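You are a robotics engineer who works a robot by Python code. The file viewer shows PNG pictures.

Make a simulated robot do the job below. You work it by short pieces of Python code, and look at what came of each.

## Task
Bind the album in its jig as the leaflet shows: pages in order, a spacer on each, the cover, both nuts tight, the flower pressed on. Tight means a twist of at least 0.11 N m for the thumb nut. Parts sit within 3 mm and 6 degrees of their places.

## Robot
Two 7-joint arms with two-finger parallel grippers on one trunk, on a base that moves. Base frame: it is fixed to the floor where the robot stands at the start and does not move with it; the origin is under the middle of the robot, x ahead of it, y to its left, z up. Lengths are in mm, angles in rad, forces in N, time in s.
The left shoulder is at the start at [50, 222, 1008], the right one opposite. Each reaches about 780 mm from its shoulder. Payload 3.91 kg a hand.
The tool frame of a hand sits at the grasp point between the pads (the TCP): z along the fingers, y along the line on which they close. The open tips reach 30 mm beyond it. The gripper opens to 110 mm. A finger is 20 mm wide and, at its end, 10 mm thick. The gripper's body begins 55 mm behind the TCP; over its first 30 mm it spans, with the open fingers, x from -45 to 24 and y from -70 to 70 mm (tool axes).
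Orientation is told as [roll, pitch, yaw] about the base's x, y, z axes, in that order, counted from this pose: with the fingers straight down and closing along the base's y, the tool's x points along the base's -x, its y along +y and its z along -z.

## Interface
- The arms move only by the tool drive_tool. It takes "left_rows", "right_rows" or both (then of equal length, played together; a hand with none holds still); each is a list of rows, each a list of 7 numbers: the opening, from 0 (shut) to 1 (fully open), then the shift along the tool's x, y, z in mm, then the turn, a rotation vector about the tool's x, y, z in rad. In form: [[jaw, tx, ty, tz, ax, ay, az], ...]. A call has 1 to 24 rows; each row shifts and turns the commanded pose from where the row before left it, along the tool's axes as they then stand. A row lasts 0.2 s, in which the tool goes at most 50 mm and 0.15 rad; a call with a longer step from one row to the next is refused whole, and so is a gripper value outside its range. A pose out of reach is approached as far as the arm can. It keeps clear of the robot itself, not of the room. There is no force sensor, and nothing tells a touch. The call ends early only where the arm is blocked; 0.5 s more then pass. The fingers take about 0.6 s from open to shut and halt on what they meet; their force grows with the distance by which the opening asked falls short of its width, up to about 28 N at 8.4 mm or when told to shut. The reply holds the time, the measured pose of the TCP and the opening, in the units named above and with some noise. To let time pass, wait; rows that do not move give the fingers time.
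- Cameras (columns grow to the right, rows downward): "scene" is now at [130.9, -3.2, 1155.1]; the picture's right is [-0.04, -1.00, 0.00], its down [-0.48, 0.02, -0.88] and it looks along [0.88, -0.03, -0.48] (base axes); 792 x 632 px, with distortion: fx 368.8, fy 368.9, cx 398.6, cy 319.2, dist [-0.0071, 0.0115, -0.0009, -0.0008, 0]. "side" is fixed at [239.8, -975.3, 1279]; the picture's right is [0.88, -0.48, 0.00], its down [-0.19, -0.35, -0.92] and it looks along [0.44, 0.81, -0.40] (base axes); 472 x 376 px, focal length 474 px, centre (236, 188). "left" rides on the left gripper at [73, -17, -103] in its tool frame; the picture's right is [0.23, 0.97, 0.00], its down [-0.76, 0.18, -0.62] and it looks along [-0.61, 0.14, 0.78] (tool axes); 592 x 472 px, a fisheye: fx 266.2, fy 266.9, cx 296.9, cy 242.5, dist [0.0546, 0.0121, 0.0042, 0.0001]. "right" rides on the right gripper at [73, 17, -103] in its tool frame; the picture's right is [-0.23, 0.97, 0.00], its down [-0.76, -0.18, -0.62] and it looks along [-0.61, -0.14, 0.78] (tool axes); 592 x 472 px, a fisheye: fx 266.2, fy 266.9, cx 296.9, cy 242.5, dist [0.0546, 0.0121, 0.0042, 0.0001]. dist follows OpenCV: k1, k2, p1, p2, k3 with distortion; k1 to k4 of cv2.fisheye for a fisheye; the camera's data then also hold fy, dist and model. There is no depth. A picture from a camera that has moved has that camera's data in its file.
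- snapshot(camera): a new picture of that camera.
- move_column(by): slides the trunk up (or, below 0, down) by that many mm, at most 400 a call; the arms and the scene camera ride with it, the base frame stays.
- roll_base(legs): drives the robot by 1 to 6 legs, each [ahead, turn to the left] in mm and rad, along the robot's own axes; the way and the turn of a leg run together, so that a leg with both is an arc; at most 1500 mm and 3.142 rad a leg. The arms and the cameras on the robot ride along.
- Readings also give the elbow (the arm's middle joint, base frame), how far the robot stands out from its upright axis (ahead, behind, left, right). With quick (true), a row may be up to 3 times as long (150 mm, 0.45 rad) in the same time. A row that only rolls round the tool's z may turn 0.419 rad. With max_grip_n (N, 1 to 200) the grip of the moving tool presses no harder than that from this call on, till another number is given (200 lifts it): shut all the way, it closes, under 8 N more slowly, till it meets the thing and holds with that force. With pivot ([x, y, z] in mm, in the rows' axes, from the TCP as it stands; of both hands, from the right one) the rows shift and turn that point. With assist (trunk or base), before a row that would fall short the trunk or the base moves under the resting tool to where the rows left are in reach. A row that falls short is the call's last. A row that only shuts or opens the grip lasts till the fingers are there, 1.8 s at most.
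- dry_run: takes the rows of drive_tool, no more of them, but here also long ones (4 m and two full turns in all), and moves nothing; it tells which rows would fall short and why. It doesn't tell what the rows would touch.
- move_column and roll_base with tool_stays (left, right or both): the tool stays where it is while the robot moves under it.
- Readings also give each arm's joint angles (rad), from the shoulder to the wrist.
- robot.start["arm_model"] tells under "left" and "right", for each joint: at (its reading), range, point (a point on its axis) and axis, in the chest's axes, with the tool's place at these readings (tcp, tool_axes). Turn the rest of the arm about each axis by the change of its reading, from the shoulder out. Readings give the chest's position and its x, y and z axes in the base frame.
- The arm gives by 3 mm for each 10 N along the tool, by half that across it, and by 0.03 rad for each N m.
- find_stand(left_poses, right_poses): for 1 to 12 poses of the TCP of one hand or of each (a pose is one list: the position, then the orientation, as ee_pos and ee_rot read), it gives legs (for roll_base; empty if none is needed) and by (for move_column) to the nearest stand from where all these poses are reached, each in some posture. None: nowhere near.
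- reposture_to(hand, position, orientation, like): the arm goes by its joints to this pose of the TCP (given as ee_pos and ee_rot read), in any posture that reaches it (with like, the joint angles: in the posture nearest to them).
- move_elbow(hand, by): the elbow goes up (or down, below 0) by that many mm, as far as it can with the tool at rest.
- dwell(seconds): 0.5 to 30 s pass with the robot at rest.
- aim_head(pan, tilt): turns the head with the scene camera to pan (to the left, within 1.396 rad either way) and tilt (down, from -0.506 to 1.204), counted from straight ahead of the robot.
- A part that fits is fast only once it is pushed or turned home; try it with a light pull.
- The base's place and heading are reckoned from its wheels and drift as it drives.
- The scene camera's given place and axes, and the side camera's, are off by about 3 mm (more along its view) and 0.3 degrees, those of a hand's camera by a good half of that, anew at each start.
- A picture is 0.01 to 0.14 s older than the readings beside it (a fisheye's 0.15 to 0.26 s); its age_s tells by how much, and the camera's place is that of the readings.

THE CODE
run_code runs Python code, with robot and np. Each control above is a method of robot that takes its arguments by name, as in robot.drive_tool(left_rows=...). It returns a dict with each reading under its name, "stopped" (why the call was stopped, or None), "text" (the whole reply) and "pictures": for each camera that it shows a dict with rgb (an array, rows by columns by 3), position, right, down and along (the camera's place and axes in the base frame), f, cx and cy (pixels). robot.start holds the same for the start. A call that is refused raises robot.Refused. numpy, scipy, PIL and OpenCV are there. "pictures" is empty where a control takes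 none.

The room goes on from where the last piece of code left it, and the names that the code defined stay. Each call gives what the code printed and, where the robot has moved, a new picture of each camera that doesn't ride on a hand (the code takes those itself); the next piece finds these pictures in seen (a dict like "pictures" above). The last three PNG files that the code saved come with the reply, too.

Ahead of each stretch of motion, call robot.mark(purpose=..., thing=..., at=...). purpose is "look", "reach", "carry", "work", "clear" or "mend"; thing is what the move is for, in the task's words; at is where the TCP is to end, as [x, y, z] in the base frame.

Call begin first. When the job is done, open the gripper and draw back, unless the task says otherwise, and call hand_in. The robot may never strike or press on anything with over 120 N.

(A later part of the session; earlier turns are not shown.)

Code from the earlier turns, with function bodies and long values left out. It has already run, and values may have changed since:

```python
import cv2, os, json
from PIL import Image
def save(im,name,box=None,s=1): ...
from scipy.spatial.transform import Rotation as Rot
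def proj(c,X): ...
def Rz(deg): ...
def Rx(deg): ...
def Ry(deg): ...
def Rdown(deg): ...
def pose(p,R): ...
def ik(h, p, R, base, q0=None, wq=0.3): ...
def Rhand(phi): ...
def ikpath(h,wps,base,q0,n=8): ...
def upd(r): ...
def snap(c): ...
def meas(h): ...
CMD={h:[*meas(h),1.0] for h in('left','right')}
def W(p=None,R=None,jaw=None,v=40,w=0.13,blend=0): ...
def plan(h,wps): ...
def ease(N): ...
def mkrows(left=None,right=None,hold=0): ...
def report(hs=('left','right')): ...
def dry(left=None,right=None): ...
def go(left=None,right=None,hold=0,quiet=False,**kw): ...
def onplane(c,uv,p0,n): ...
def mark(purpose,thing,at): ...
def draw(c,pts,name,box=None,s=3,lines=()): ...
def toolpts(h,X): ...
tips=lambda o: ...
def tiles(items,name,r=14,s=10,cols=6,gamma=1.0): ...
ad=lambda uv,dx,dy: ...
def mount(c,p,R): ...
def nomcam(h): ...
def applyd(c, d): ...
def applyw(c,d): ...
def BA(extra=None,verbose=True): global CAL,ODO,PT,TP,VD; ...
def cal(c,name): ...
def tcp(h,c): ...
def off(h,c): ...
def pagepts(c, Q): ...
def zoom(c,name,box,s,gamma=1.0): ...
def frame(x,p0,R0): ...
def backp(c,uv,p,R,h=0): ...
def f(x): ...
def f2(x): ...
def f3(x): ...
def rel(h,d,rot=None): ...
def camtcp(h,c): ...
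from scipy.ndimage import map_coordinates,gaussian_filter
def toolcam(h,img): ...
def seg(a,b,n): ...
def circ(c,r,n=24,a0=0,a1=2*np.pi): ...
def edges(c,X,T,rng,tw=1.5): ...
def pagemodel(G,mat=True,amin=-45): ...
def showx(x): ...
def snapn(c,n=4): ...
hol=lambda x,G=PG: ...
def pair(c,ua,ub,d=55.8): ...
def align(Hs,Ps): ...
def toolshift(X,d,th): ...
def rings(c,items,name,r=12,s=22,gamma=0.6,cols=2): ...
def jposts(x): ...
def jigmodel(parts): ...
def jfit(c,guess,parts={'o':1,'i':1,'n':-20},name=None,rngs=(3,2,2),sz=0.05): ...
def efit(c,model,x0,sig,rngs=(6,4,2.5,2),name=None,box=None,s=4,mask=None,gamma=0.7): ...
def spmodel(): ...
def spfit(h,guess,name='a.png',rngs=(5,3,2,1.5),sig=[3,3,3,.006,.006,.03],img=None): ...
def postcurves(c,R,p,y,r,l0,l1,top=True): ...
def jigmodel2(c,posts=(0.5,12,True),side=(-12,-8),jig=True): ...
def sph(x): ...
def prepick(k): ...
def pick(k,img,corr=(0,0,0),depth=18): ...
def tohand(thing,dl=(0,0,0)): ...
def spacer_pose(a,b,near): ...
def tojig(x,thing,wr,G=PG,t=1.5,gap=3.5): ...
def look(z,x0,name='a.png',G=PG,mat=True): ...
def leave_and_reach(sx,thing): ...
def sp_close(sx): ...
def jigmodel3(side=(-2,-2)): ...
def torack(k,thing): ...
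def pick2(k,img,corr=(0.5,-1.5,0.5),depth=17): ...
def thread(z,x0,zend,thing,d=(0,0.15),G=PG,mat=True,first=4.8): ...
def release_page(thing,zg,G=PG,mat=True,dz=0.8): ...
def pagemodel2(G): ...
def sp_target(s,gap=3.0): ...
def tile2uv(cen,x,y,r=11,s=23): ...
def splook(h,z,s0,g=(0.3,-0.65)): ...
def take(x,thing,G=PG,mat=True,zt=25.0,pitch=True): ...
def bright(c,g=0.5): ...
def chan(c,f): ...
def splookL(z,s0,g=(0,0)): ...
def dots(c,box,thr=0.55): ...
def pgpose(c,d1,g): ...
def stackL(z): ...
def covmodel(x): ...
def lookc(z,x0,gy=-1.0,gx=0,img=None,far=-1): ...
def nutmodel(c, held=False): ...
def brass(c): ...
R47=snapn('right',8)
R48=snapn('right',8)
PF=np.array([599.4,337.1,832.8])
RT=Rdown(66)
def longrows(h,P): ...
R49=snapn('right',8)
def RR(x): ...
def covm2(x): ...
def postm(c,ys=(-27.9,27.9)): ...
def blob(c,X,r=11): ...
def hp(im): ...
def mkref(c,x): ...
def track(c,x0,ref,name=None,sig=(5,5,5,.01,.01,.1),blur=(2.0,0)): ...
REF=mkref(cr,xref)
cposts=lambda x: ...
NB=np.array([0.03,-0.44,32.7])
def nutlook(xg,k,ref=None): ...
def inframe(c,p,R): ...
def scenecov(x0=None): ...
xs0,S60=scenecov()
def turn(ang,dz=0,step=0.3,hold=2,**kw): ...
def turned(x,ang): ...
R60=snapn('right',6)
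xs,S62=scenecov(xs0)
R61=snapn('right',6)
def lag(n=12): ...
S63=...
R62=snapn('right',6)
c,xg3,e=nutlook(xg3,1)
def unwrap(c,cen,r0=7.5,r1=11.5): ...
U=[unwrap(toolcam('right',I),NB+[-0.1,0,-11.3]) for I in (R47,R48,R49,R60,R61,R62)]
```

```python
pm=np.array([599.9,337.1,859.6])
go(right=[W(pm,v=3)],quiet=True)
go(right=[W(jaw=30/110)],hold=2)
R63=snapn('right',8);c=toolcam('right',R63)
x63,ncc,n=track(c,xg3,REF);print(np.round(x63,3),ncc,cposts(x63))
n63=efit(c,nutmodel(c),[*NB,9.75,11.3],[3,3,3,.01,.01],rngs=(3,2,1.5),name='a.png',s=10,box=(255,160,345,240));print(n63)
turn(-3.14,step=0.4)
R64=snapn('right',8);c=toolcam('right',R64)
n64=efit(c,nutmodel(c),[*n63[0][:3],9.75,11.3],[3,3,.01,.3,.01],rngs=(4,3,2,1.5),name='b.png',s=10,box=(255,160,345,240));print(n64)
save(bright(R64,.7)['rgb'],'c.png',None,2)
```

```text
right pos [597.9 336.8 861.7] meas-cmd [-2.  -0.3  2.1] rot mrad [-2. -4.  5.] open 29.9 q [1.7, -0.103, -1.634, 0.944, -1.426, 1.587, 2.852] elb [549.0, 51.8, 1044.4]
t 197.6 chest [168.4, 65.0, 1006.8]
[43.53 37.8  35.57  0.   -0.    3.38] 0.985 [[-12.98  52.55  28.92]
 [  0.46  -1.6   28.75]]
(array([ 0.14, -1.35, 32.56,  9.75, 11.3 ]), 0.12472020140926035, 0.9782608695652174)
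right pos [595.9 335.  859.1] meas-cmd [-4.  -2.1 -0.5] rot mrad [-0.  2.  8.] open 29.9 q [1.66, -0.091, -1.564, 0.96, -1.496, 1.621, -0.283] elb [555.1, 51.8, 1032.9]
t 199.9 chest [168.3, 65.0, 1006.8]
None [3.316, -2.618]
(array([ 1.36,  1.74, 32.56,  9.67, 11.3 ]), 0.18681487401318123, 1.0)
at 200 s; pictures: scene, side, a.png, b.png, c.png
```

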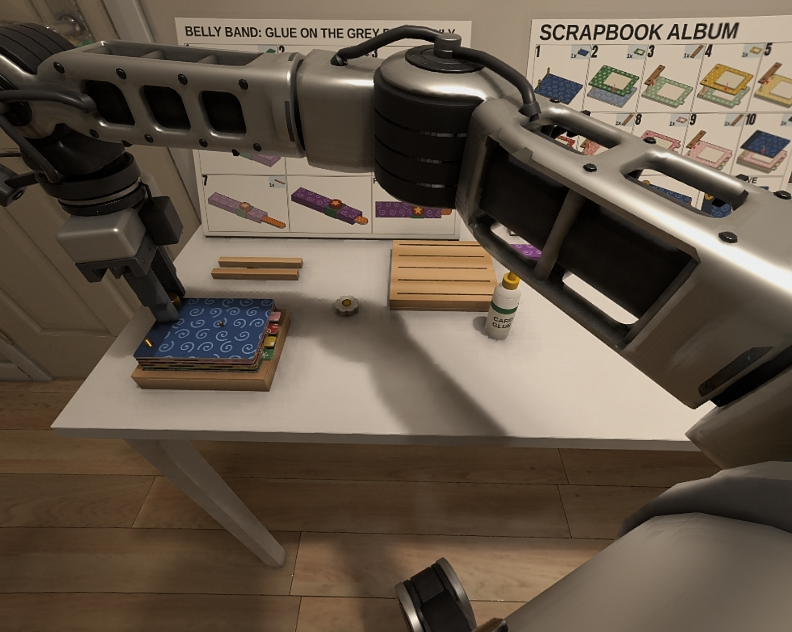

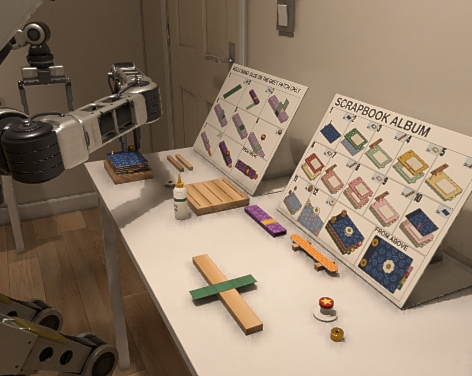

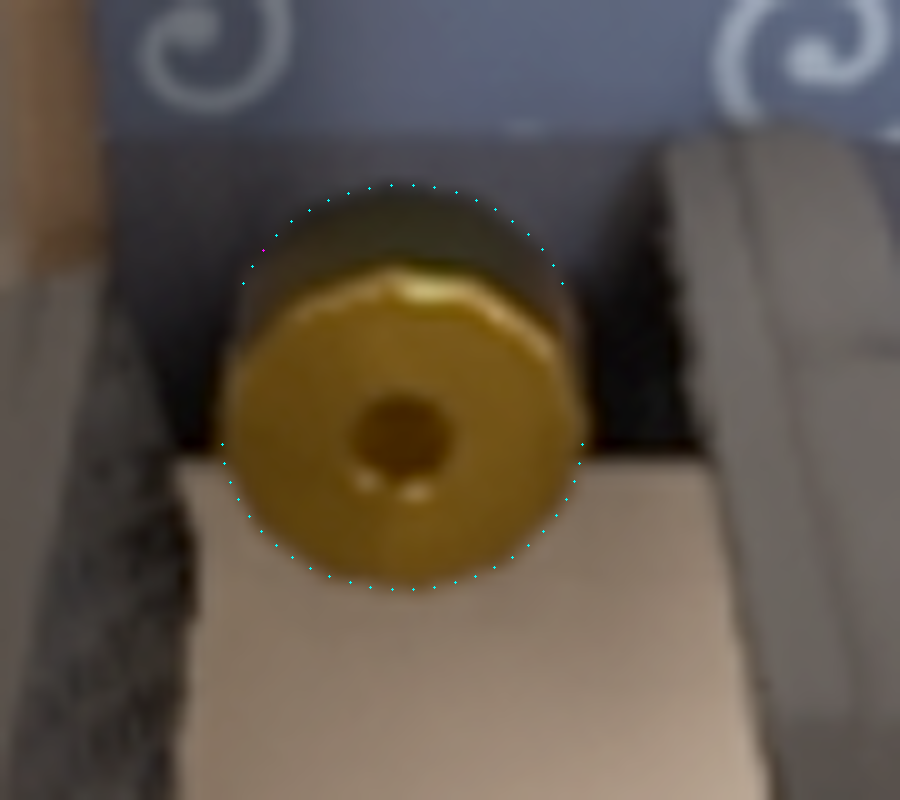

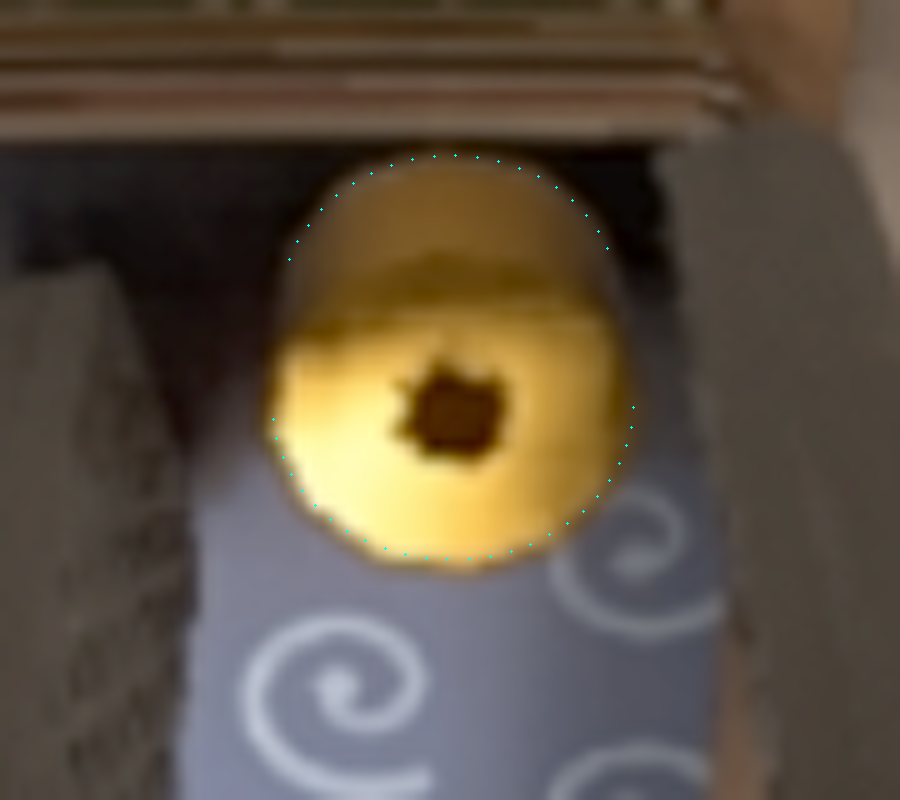

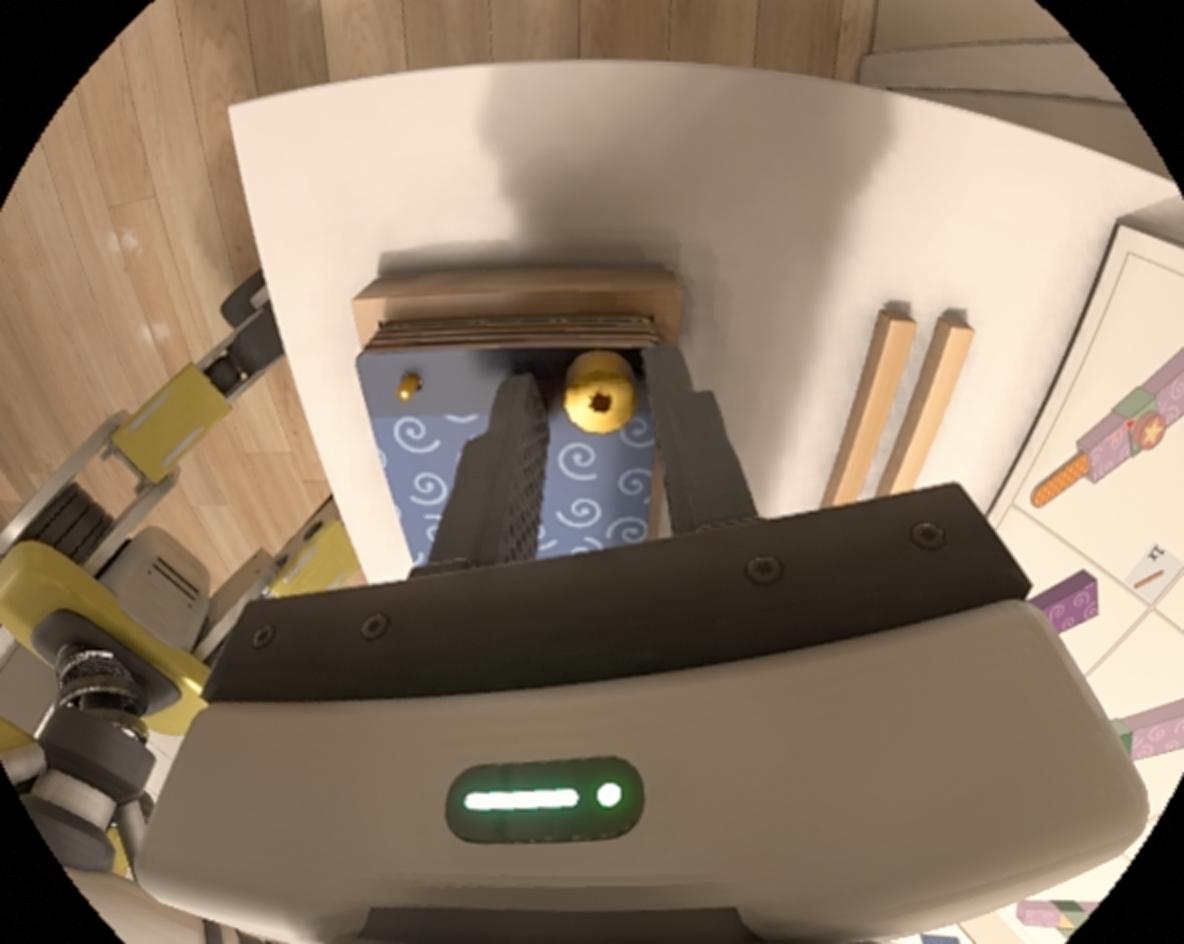

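```python
p,R=rel('right',[1.6,1.8,-0.8])
go(right=[W(p,R,v=3)],hold=2)
R65=snapn('right',8);c=toolcam('right',R65)
x65=track(c,turned(x63,-3.14),REF,sig=(5,5,5,.002,.002,.1));print(x65,cposts(x65[0]))
for z in(31,32,33):
    print(efit(c,nutmodel(c),[0,0,z,9.7,11.3],[3,3,.01,.3,.01],rngs=(4,3,2,1.5),name='b.png',s=10,box=(255,160,345,240)))
```

```text
right pos [598.6 339.2 862.4] meas-cmd [-2.76  0.18  2.  ] rot mrad [-1.  3.  4.] open 29.9 q [1.662, -0.103, -1.564, 0.935, -1.496, 1.623, -0.293] elb [552.1, 52.5, 1034.0]
t 200.6 chest [168.4, 65.0, 1006.8]
(array([-43.73, -39.52,  35.24,   0.  ,   0.  ,   6.53]), np.float64(0.744), 2212) [[ 12.73 -54.28  28.26]
 [ -0.67  -0.12  28.34]]
(array([ 0.85, -0.24, 31.  ,  9.42, 11.3 ]), 0.20077643812196377, 1.0)
(array([ 0.3 , -0.36, 32.  ,  9.51, 11.3 ]), 0.19229998690509809, 1.0)
(array([-0.25, -0.49, 33.  ,  9.6 , 11.3 ]), 0.19590010611965686, 1.0)
at 201 s; pictures: scene, side, b.png
```

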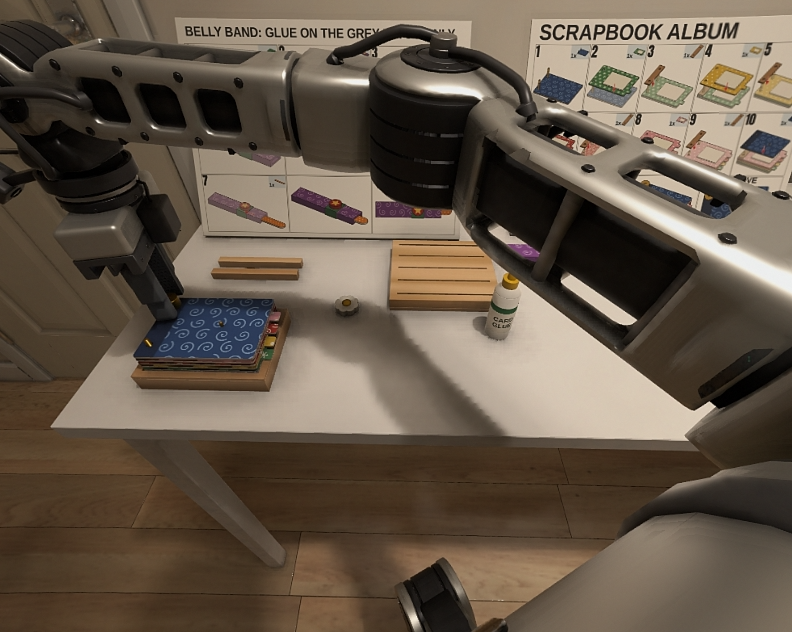

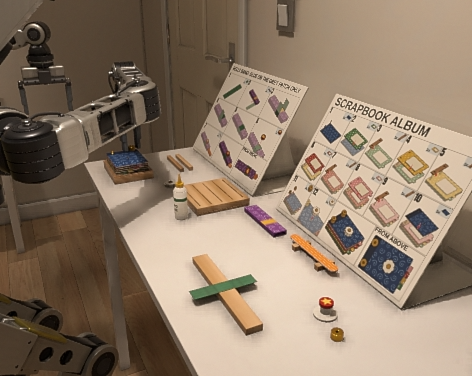

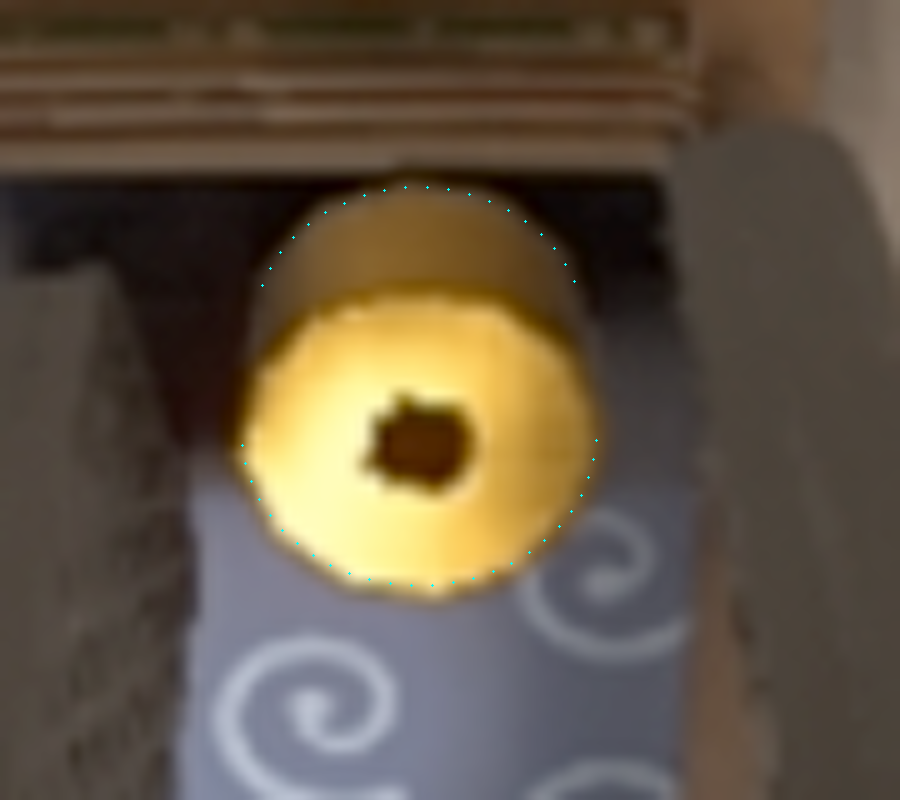

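```python
go(right=[W(jaw=0)],hold=1,max_grip_n=200)
xs1,_=scenecov(xs0)
def zlag(): return 1000*Rot.from_matrix(meas('right')[1]@CMD['right'][1].T).as_rotvec()[2]
for i in range(6):
    turn(0.523,dz=0.3,hold=0)
    l=lag(1);xs,S63=scenecov(xs0)
    if abs(xs[5]-xs1[5])>0.015 or (zlag()+l[5])/2>13: break
save(S63['rgb'],'b.png',(120,260,310,400),6)
R66=snapn('right',6);c=toolcam('right',R66);save(bright(R66,.7)['rgb'],'c.png',(255,160,345,240),10)
print(i,efit(c,nutmodel(c,True),[*NB,9.8,11.3],[3,3,.01,.3,.05],rngs=(3,2,1.5)))
```

```text
right pos [598.8 339.2 862.4] meas-cmd [-2.56  0.18  2.  ] rot mrad [-0.  1.  4.] open 17.7 q [1.662, -0.103, -1.564, 0.935, -1.496, 1.623, -0.293] elb [552.1, 52.5, 1034.0]
t 201.4 chest [168.4, 65.0, 1006.8]
scene: posts [542.17 338.57 832.82] [597.91 336.07 832.76] yaw deg 158.56 0.717 6627
right pos [598.7 338.1 860.1] meas-cmd [-2.66 -0.92  0.  ] rot mrad [-2.  3.  0.] open 17.7 q [1.667, -0.108, -1.573, 0.925, -1.487, 1.618, 0.229] elb [552.6, 52.8, 1037.6]
t 202.4 chest [168.3, 64.9, 1006.8]
None [2.793, -3.142]
cam-based offset [-2.  -1.6  2.3 -1.4  0.3 -0.4] sd [0. 0. 0. 0. 0. 0.]
scene: posts [542.62 339.39 832.81] [598.37 336.98 832.71] yaw deg 158.48 0.718 6600
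right pos [599.2 338.2 860. ] meas-cmd [-2.16 -0.82  0.2 ] rot mrad [-3.  2.  3.] open 17.7 q [1.67, -0.112, -1.583, 0.916, -1.477, 1.616, 0.744] elb [553.4, 53.6, 1038.8]
t 203.3 chest [168.2, 64.7, 1006.8]
None [2.269, -3.665]
cam-based offset [ 0.2 -1.1  0.8 -4.7  1.7  2.7] sd [0. 0. 0. 0. 0. 0.]
scene: posts [543.36 339.63 832.77] [599.1  337.25 832.67] yaw deg 158.45 0.703 6605
right pos [599.2 338.  859.9] meas-cmd [-2.16 -1.02  0.4 ] rot mrad [ 3.  1. -1.] open 17.7 q [1.676, -0.106, -1.593, 0.925, -1.466, 1.606, 1.274] elb [550.2, 52.3, 1035.3]
t 204.2 chest [168.2, 64.7, 1006.8]
None [1.745, -4.189]
cam-based offset [-1.5 -2.9  1.7 -0.9  1.   0.2] sd [0. 0. 0. 0. 0. 0.]
scene: posts [543.31 339.64 832.76] [599.06 337.25 832.66] yaw deg 158.46 0.696 6581
right pos [599.2 338.  859.9] meas-cmd [-2.16 -1.02  0.7 ] rot mrad [ 1. -0. -3.] open 17.7 q [1.682, -0.108, -1.606, 0.925, -1.456, 1.6, 1.798] elb [547.9, 52.4, 1041.5]
t 205.1 chest [168.2, 64.7, 1006.8]
None [1.222, -4.712]
cam-based offset [-1.9 -1.2  2.2  0.7  2.6 -4. ] sd [0. 0. 0. 0. 0. 0.]
scene: posts [543.31 339.63 832.77] [599.06 337.23 832.67] yaw deg 158.46 0.691 6587
right pos [599.1 337.9 859.8] meas-cmd [-2.26 -1.12  0.9 ] rot mrad [ 1. -2. -1.] open 17.7 q [1.689, -0.108, -1.62, 0.925, -1.442, 1.593, 2.32] elb [551.2, 56.2, 1040.0]
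t 206.0 chest [168.2, 64.7, 1006.8]
None [0.698, -5.236]
cam-based offset [-1.3 -1.9  2.3 -0.5  1.6 -0.7] sd [0. 0. 0. 0. 0. 0.]
scene: posts [543.23 339.57 832.8 ] [598.98 337.17 832.72] yaw deg 158.46 0.712 6605
right pos [599.  337.8 859.7] meas-cmd [-2.36 -1.22  1.1 ] rot mrad [-1. -3.  1.] open 17.7 q [1.696, -0.106, -1.634, 0.93, -1.426, 1.585, 2.843] elb [549.9, 53.5, 1042.9]
t 206.9 chest [168.3, 64.9, 1006.8]
None [0.175, -5.76]
cam-based offset [-2.  -1.4  1.8 -0.3 -1.1 -1.2] sd [0. 0. 0. 0. 0. 0.]
scene: posts [543.14 339.49 832.82] [598.88 337.07 832.75] yaw deg 158.49 0.718 6600
5 (array([-0.32, -0.43, 32.7 ,  9.78, 11.3 ]), 0.11509969482080867, 1.0)
at 207 s; pictures: scene, side, b.png, c.png
```

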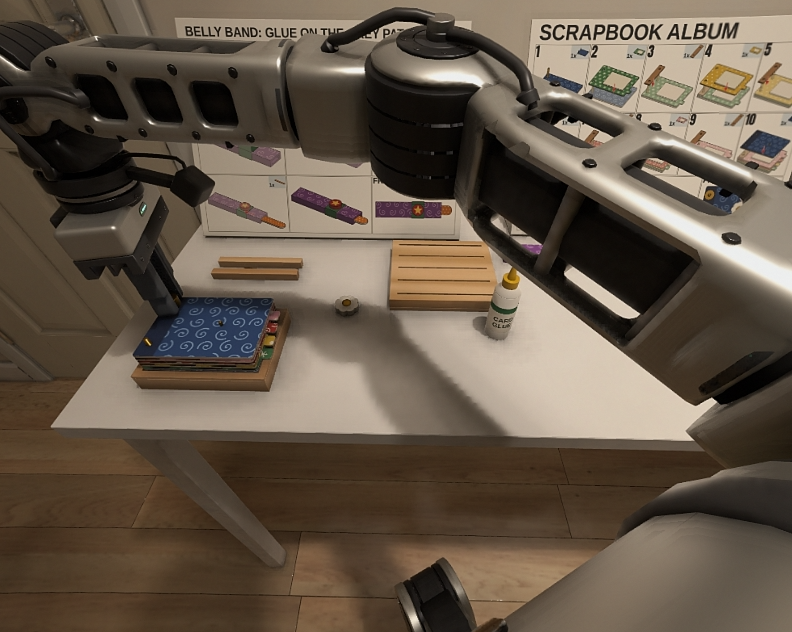

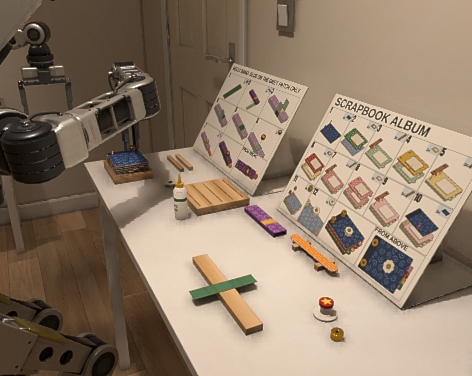

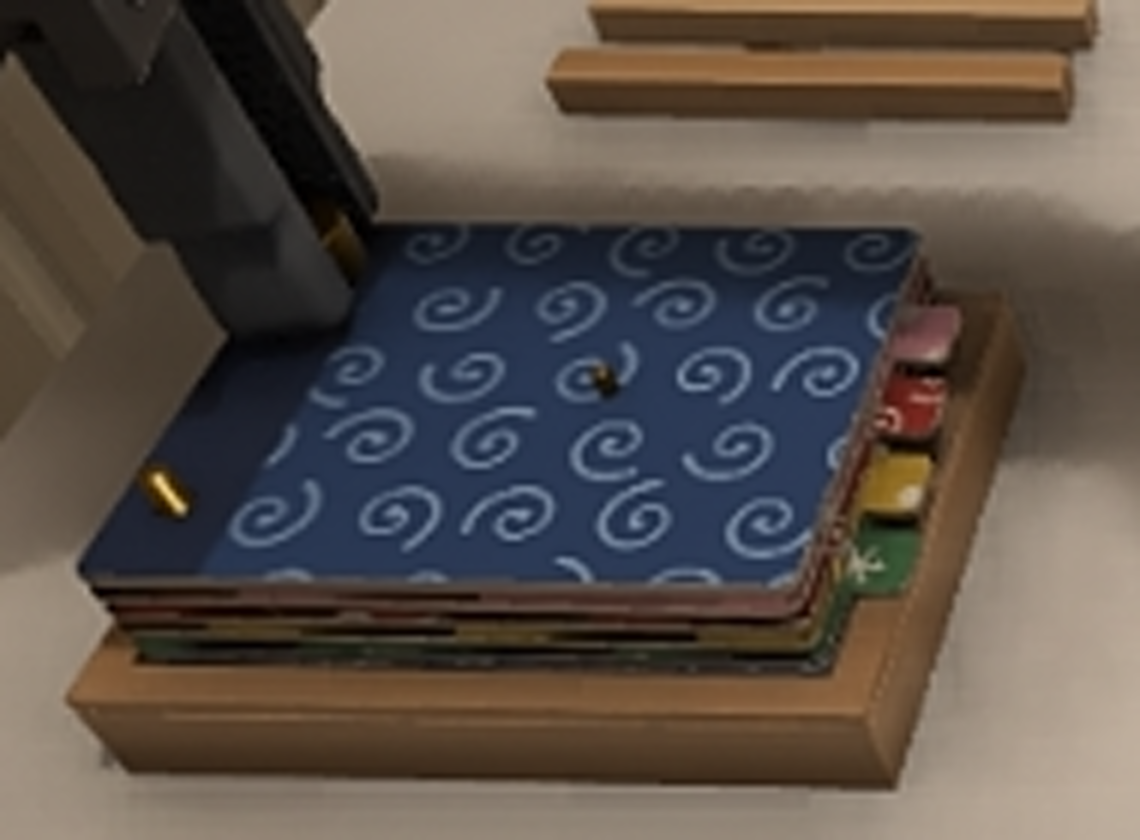

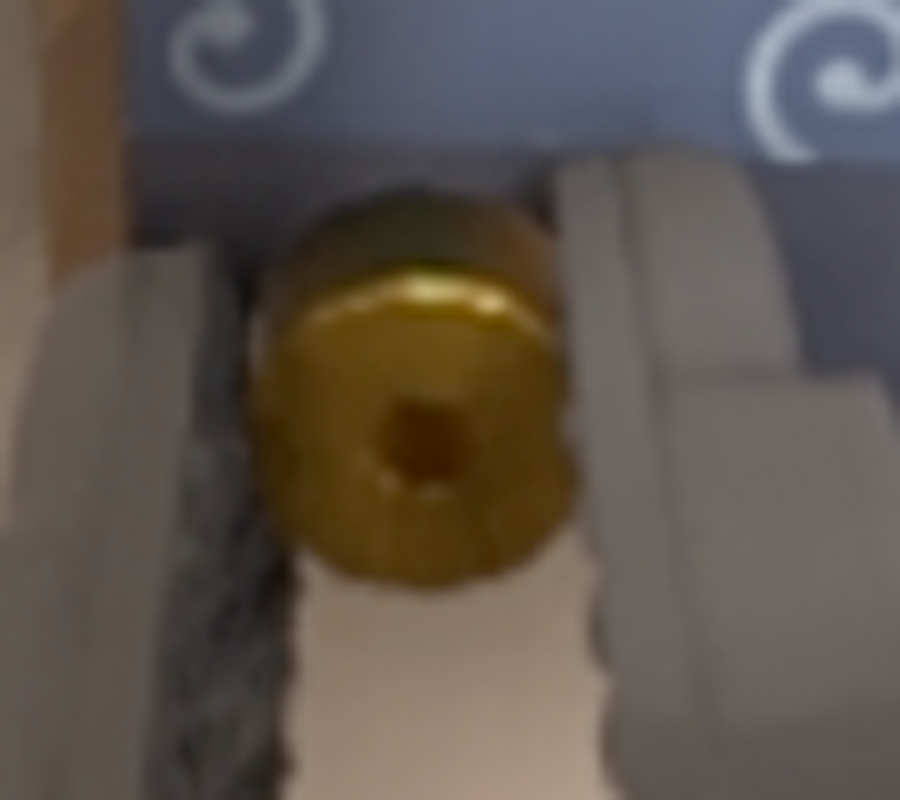

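```python
def gapm(img,xg):
    c=toolcam('right',img);x,ncc,n=track(c,xg,REF);P=cposts(x)
    xn=efit(c,nutmodel(c,True),[*NB,9.8,11.3],[3,3,.01,.3,.05],rngs=(3,2,1.5))[0]
    print(np.round(x,3),ncc,'post',P[1],'nut',xn[:3],'cover z at post',round(P[1][2]+6.7,2));return x
gapm(R62,xg3);x66=gapm(R66,xg3)
# direct look from the scene camera
cs=cal(S63,'scene');cs2=cal(S62,'scene')
save(bright(cs2,.55)['rgb'],'a.png',(150,283,195,323),22)
D_=snapn('side',8);save(bright(D_,.6)['rgb'],'b.png',(100,130,160,185),16)
```

```text
[42.36 40.07 34.66  0.    0.01  3.41] 0.985 post [ 0.41 -0.56 28.04] nut [-0.31 -0.47 32.7 ] cover z at post 34.74
[41.56 40.56 34.77  0.    0.    3.43] 0.985 post [ 0.15 -0.62 28.03] nut [-0.32 -0.43 32.7 ] cover z at post 34.73
at 207 s; pictures: a.png, b.png
```

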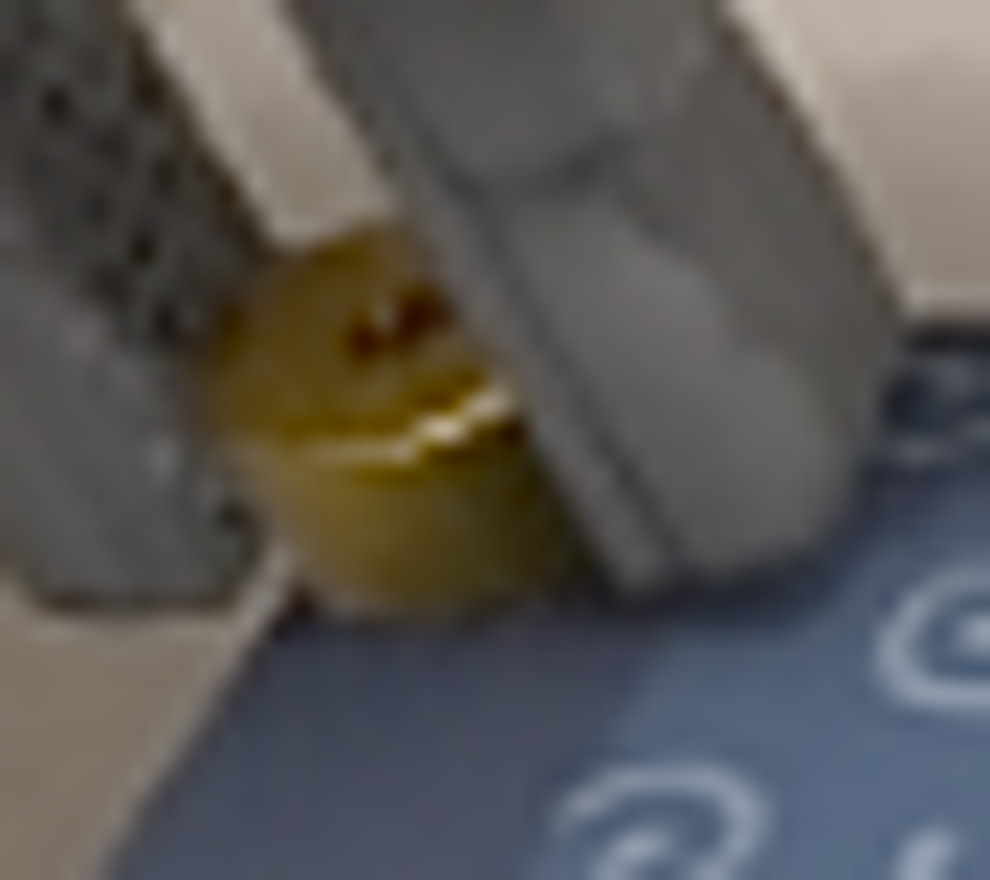

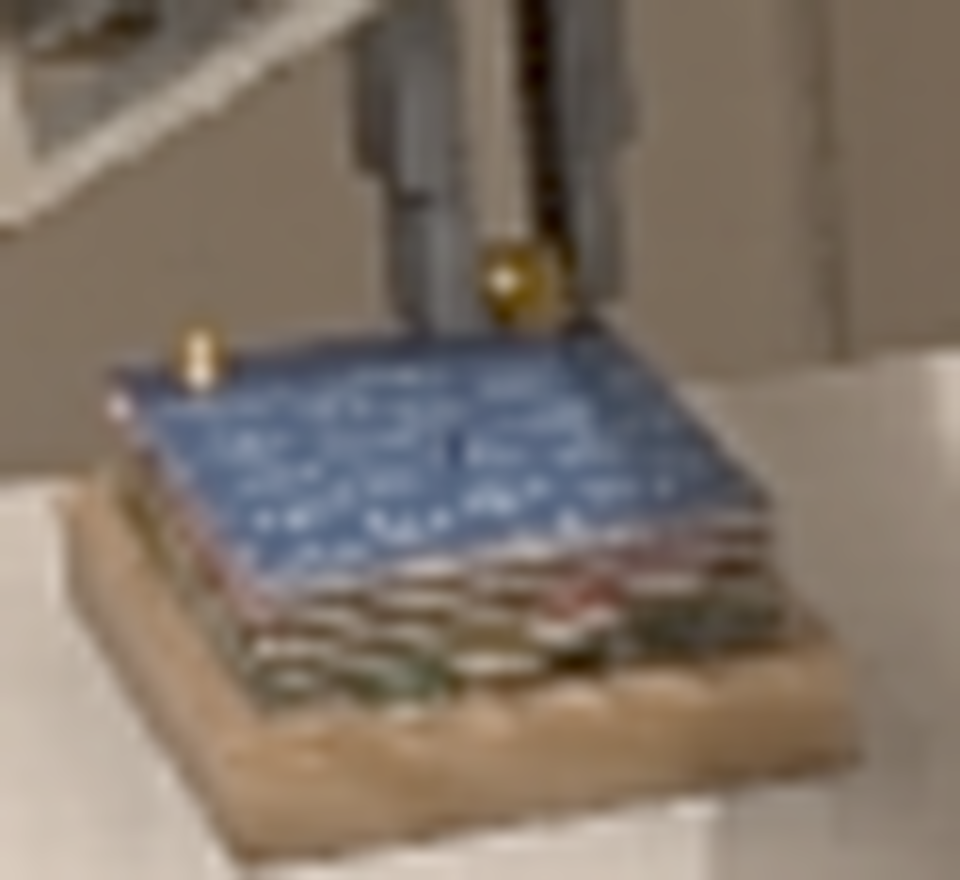

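```python
def gapview(S,name,k=1,gaps=(0,1.5,3),g=.55):
    c=inframe(cal(S,'scene'),PF,RT)
    x,ncc,n=track(c,xs0,REF,sig=(3,3,.05,.001,.001,.1),blur=(1.5,0.8,0));P=cposts(x)
    B=P[k]+[0,0,6.7];u=proj(c,B-[0,0,6]);r=16;s=15;u0=np.round(u).astype(int)-r;T=[]
    for gp in gaps:
        im=cv2.resize(bright(c,g)['rgb'][u0[1]:u0[1]+2*r,u0[0]:u0[0]+2*r],None,fx=s,fy=s,interpolation=cv2.INTER_CUBIC)
        for X in(circ(B-[0,0,gp],9.5,48)[0],circ(B-[0,0,gp+11.5],9.5,48)[0],circ(B-[0,0,gp+11.5],2.7,12)[0],P[1-k][None]):
            for a in (proj(c,X)-u0+.5)*s-.5: cv2.circle(im,(int(round(a[0])),int(round(a[1]))),1,(0,255,255),-1)
        T.append(im)
    Image.fromarray(np.hstack(T)).save(name)
gapview(S62,'a.png');gapview(S60,'b.png',gaps=(1.5,3,4.5))
```

```text
at 207 s; pictures: a.png, b.png
```

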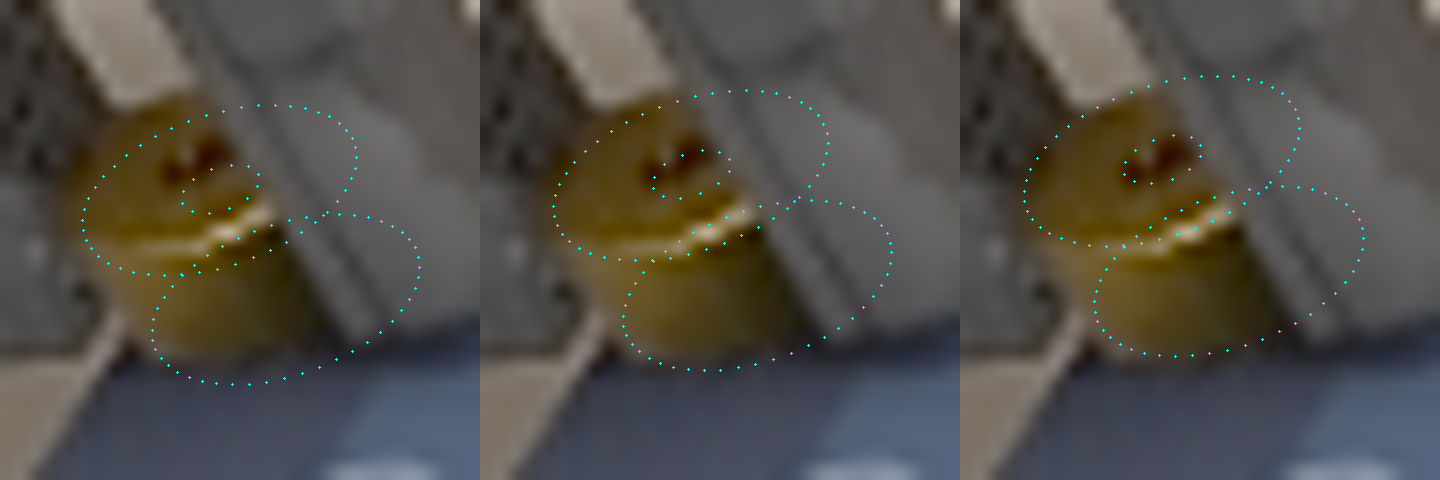

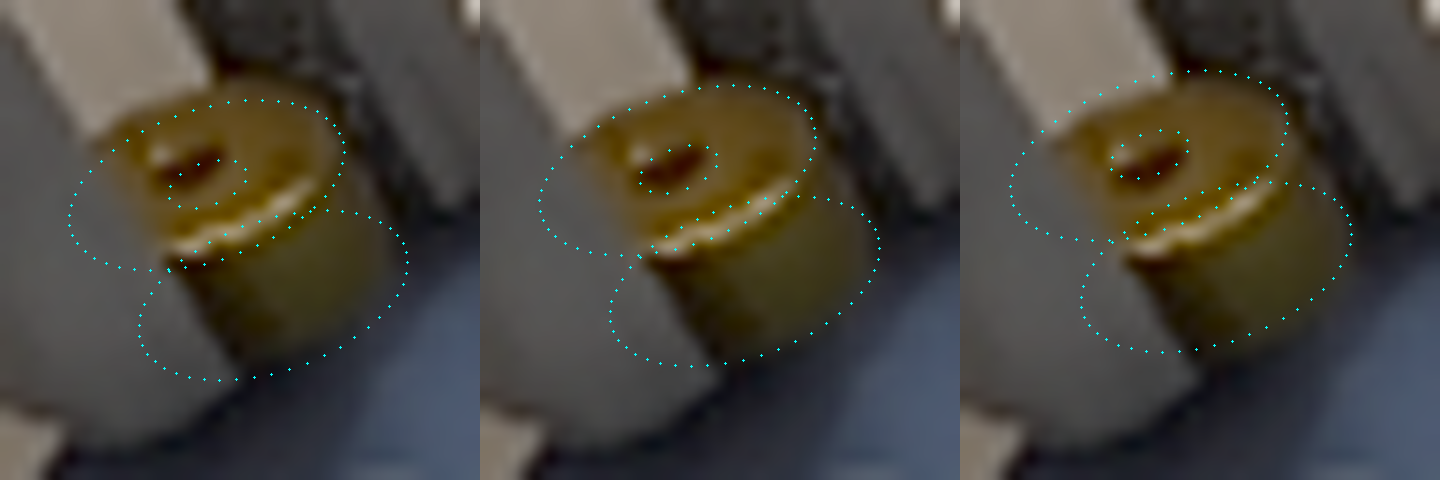

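```python
def nutpos(xg,k,name='b.png'):
    img=snapn('right',6);c=toolcam('right',img)
    x,ncc,n=track(c,xg,REF,blur=(3,2,0));P=cposts(x)
    z=P[k][2]+6.7-GAP
    xn=efit(c,nutmodel(c),[*P[k][:2],z,9.72,11.3],[3,3,.01,.2,.01],rngs=(3,2,1.5),name=name,s=8,box=(250,150,350,245))
    print('cover',np.round(x,3),ncc,'post',P[k],'cover z',round(P[k][2]+6.7,2),'nut',xn)
    return x,P[k],xn[0][:3]
GAP=2.2
p,R=rel('right',[0,0,-1.0])
go(right=[W(p,jaw=30/110)],hold=1)
turn(-5.67,step=0.41)
xg,Pk,xn=nutpos(np.array([58.02,6.38,35.0,0,0,2.77]),1)
xs,S64=scenecov(xs0);gapview(S64,'a.png',gaps=(1,2,3))
```

```text
right pos [600.2 338.8 859.3] meas-cmd [-1.16 -0.22 -0.3 ] rot mrad [-1. -3. -1.] open 29.7 q [1.696, -0.106, -1.635, 0.93, -1.428, 1.585, 2.845] elb [549.9, 53.5, 1042.9]
t 207.3 chest [168.4, 65.0, 1006.7]
right pos [598.7 338.8 859.6] meas-cmd [-2.66 -0.22 -0.  ] rot mrad [5. 4. 3.] open 29.7 q [1.646, -0.106, -1.534, 0.929, -1.524, 1.634, -2.826] elb [551.7, 54.5, 1030.0]
t 210.8 chest [168.4, 65.0, 1006.8]
None [5.76, -0.175]
cover [58.54  5.19 34.6   0.01  0.    2.77] 0.983 post [ 0.61 -2.2  27.9 ] cover z 34.6 nut (array([ 0.51, -1.63, 32.4 ,  9.77, 11.3 ]), 0.12735763561532382, 0.9347826086956522)
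scene: posts [543.16 339.42 832.84] [598.9  337.   832.78] yaw deg 158.49 0.71 6584
at 211 s; pictures: scene, side, b.png, a.png
```

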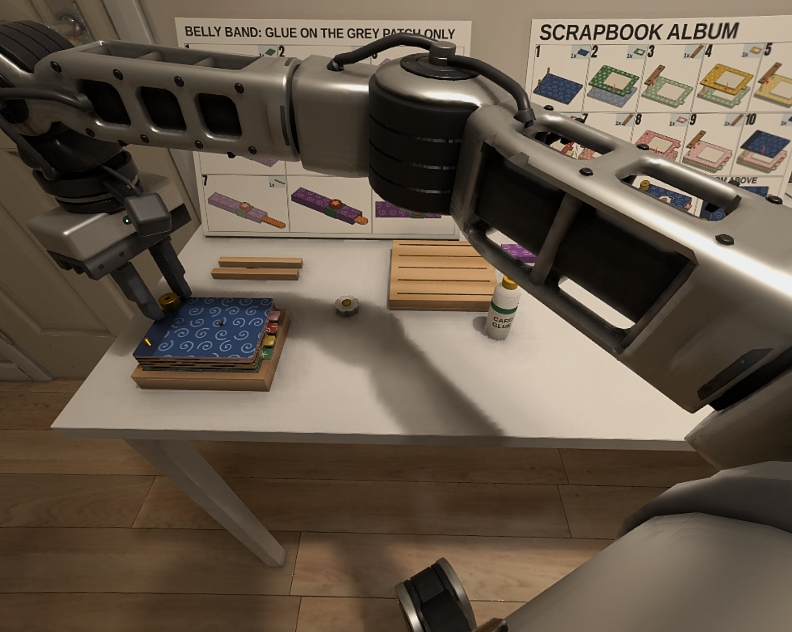

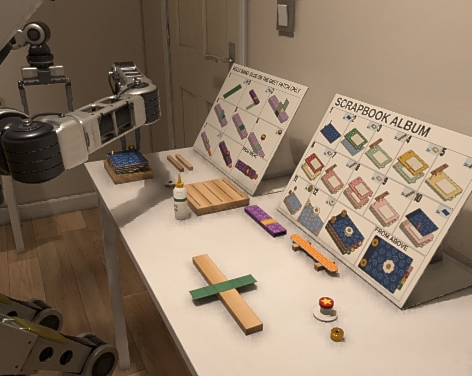

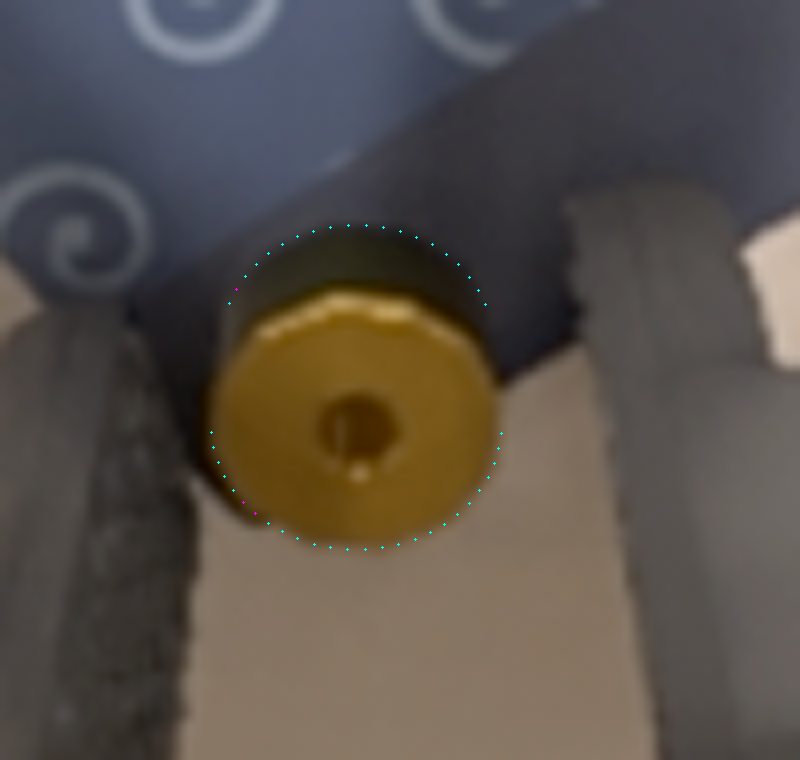

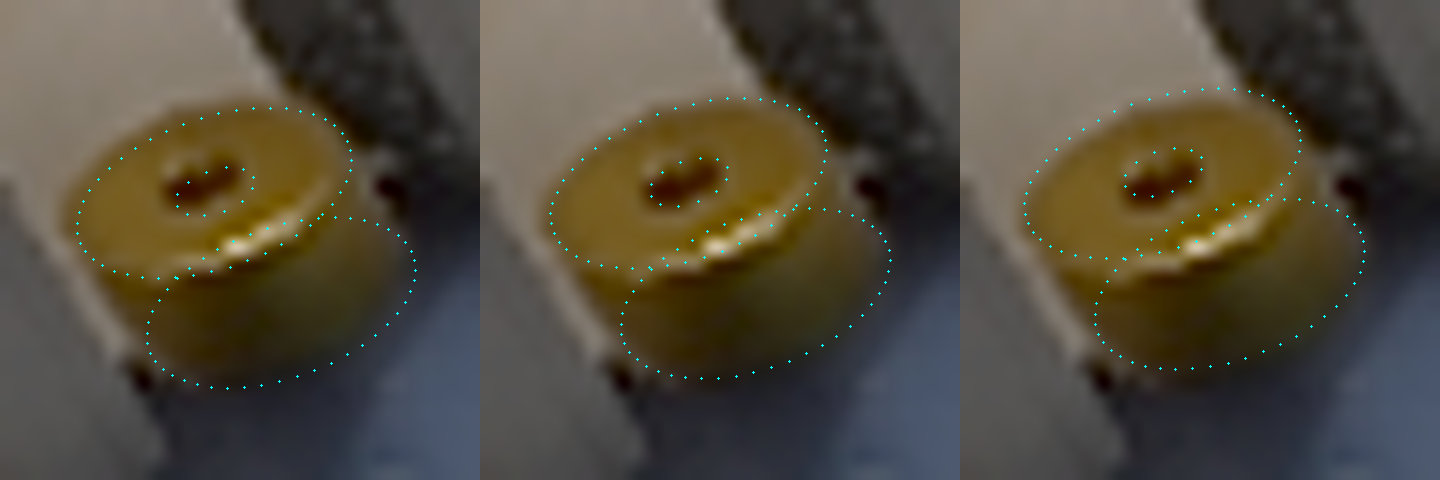

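```python
p,R=rel('right',[0.5,-0.6,0])
go(right=[W(p,jaw=0)],hold=2,max_grip_n=20)
for i in range(2):
    turn(2.835,dz=1.0,step=0.33,hold=0)
    l=lag(1);xs,S65=scenecov(xs0)
    if abs(xs[5]-xs0[5])>0.03 or (zlag()+l[5])/2>11: break
save(S65['rgb'],'b.png',(120,260,310,400),6)
R67=snapn('right',6)
if i==1: x67=gapm(R67,x66)
```

```text
right pos [599.2 337.3 860.2] meas-cmd [-2.51 -1.01  0.6 ] rot mrad [5. 4. 3.] open 18.5 q [1.646, -0.101, -1.536, 0.937, -1.524, 1.634, -2.822] elb [553.2, 54.0, 1027.8]
t 212.0 chest [168.3, 64.9, 1006.8]
right pos [599.1 337.2 859.7] meas-cmd [-2.61 -1.11  1.1 ] rot mrad [1. 2. 0.] open 18.0 q [1.663, -0.101, -1.574, 0.935, -1.487, 1.614, 0.016] elb [553.2, 51.3, 1033.5]
t 214.5 chest [168.2, 64.9, 1006.8]
None [2.967, -2.967]
cam-based offset [-1.6 -1.3  2.9  1.   1.8 -1.2] sd [0. 0. 0. 0. 0. 0.]
scene: posts [542.19 338.75 832.81] [597.93 336.28 832.75] yaw deg 158.53 0.72 6609
right pos [599.5 337.3 859.7] meas-cmd [-2.21 -1.01  2.1 ] rot mrad [ 2. -2. -2.] open 18.0 q [1.698, -0.101, -1.639, 0.937, -1.422, 1.578, 2.847] elb [551.7, 53.2, 1042.8]
t 216.9 chest [168.3, 65.1, 1006.8]
None [0.175, -5.76]
cam-based offset [-0.9  0.7  2.6  4.6 -1.6 -2.5] sd [0. 0. 0. 0. 0. 0.]
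scene: posts [542.93 339.39 832.83] [598.68 336.96 832.75] yaw deg 158.5 0.719 6598
[40.56 41.56 33.81  0.    0.    3.45] 0.984 post [ 0.02 -0.45 27.01] nut [-0.67 -0.44 32.7 ] cover z at post 33.71
at 217 s; pictures: scene, side, b.png
```

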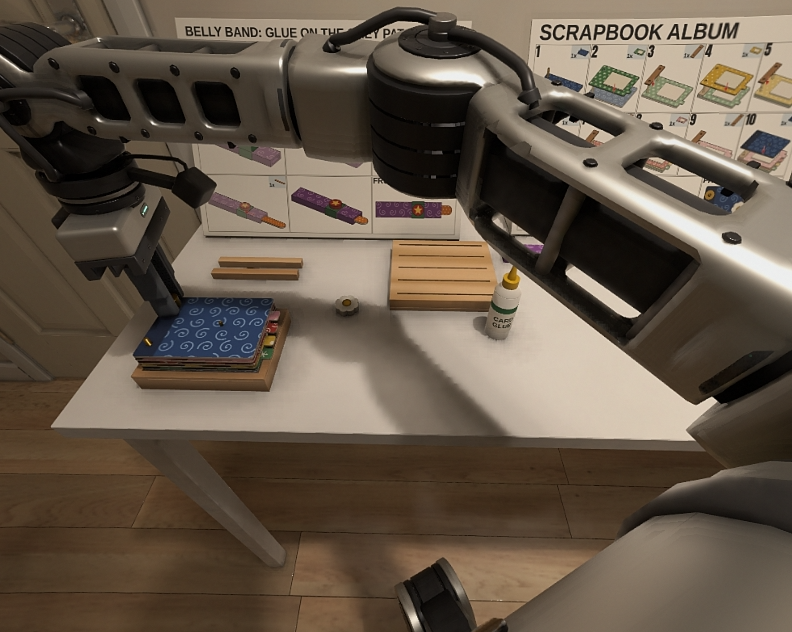

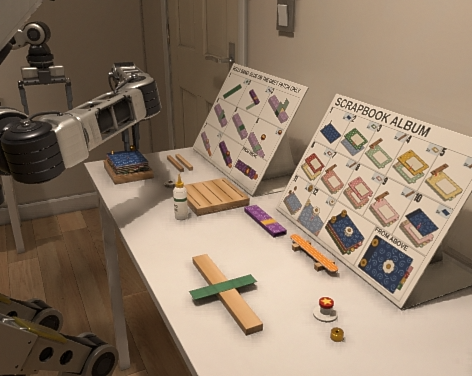

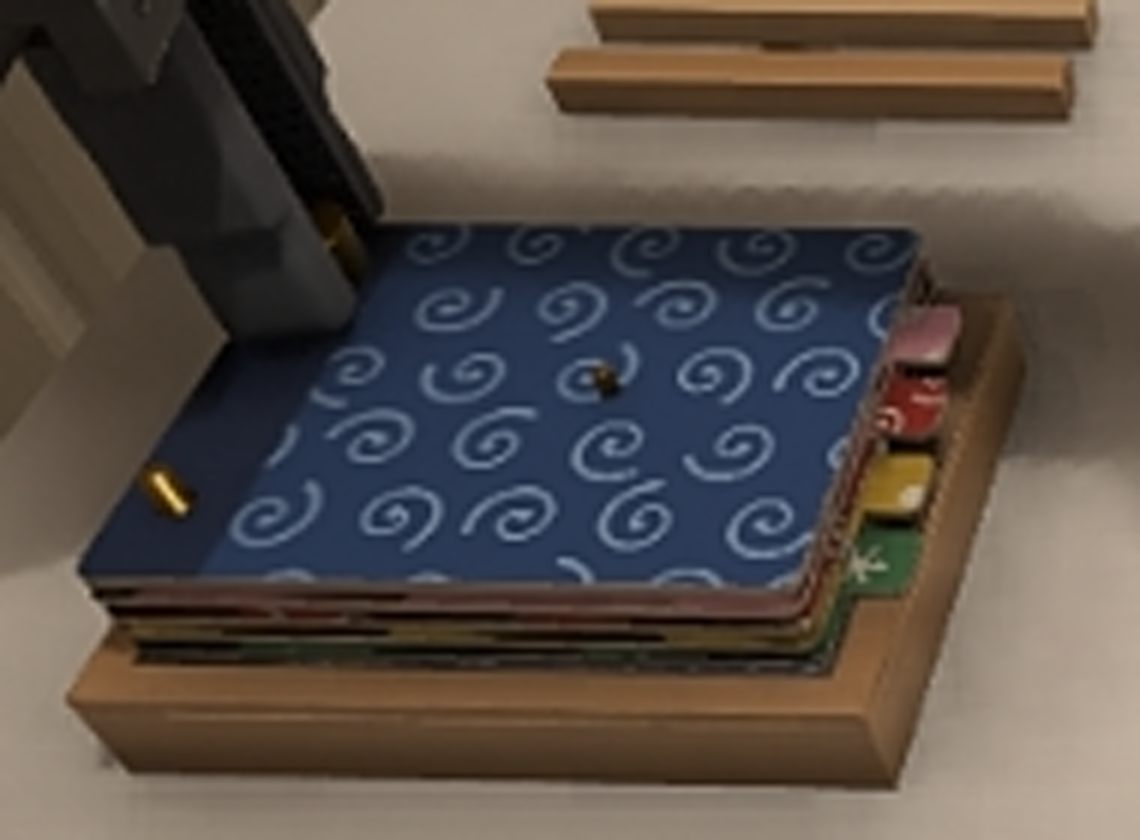

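```python
GAP=1.35
p,R=rel('right',[0,0,-1.5])
go(right=[W(p,jaw=30/110)],hold=1,quiet=True)
turn(-5.67,step=0.41)
xg,Pk,xn=nutpos(np.array([58.02,6.38,34.0,0,0,2.77]),1)
xs,S66=scenecov(xs0);gapview(S66,'a.png',gaps=(0,1,2))
```

```text
right pos [598.4 339.6 859.6] meas-cmd [-3.31  1.29  0.5 ] rot mrad [3. 4. 3.] open 29.7 q [1.646, -0.103, -1.536, 0.932, -1.524, 1.632, -2.826] elb [551.0, 53.7, 1028.1]
t 221.0 chest [168.3, 65.0, 1006.8]
None [5.76, -0.175]
cover [57.95  6.36 34.28  0.01  0.    2.77] 0.983 post [ 0.02 -1.01 27.58] cover z 34.28 nut (array([-0.25, -0.56, 32.93,  9.79, 11.3 ]), 0.11802483597599632, 0.9347826086956522)
scene: posts [543.03 339.3  832.85] [598.77 336.86 832.76] yaw deg 158.5 0.709 6598
at 221 s; pictures: scene, side, b.png, a.png
```

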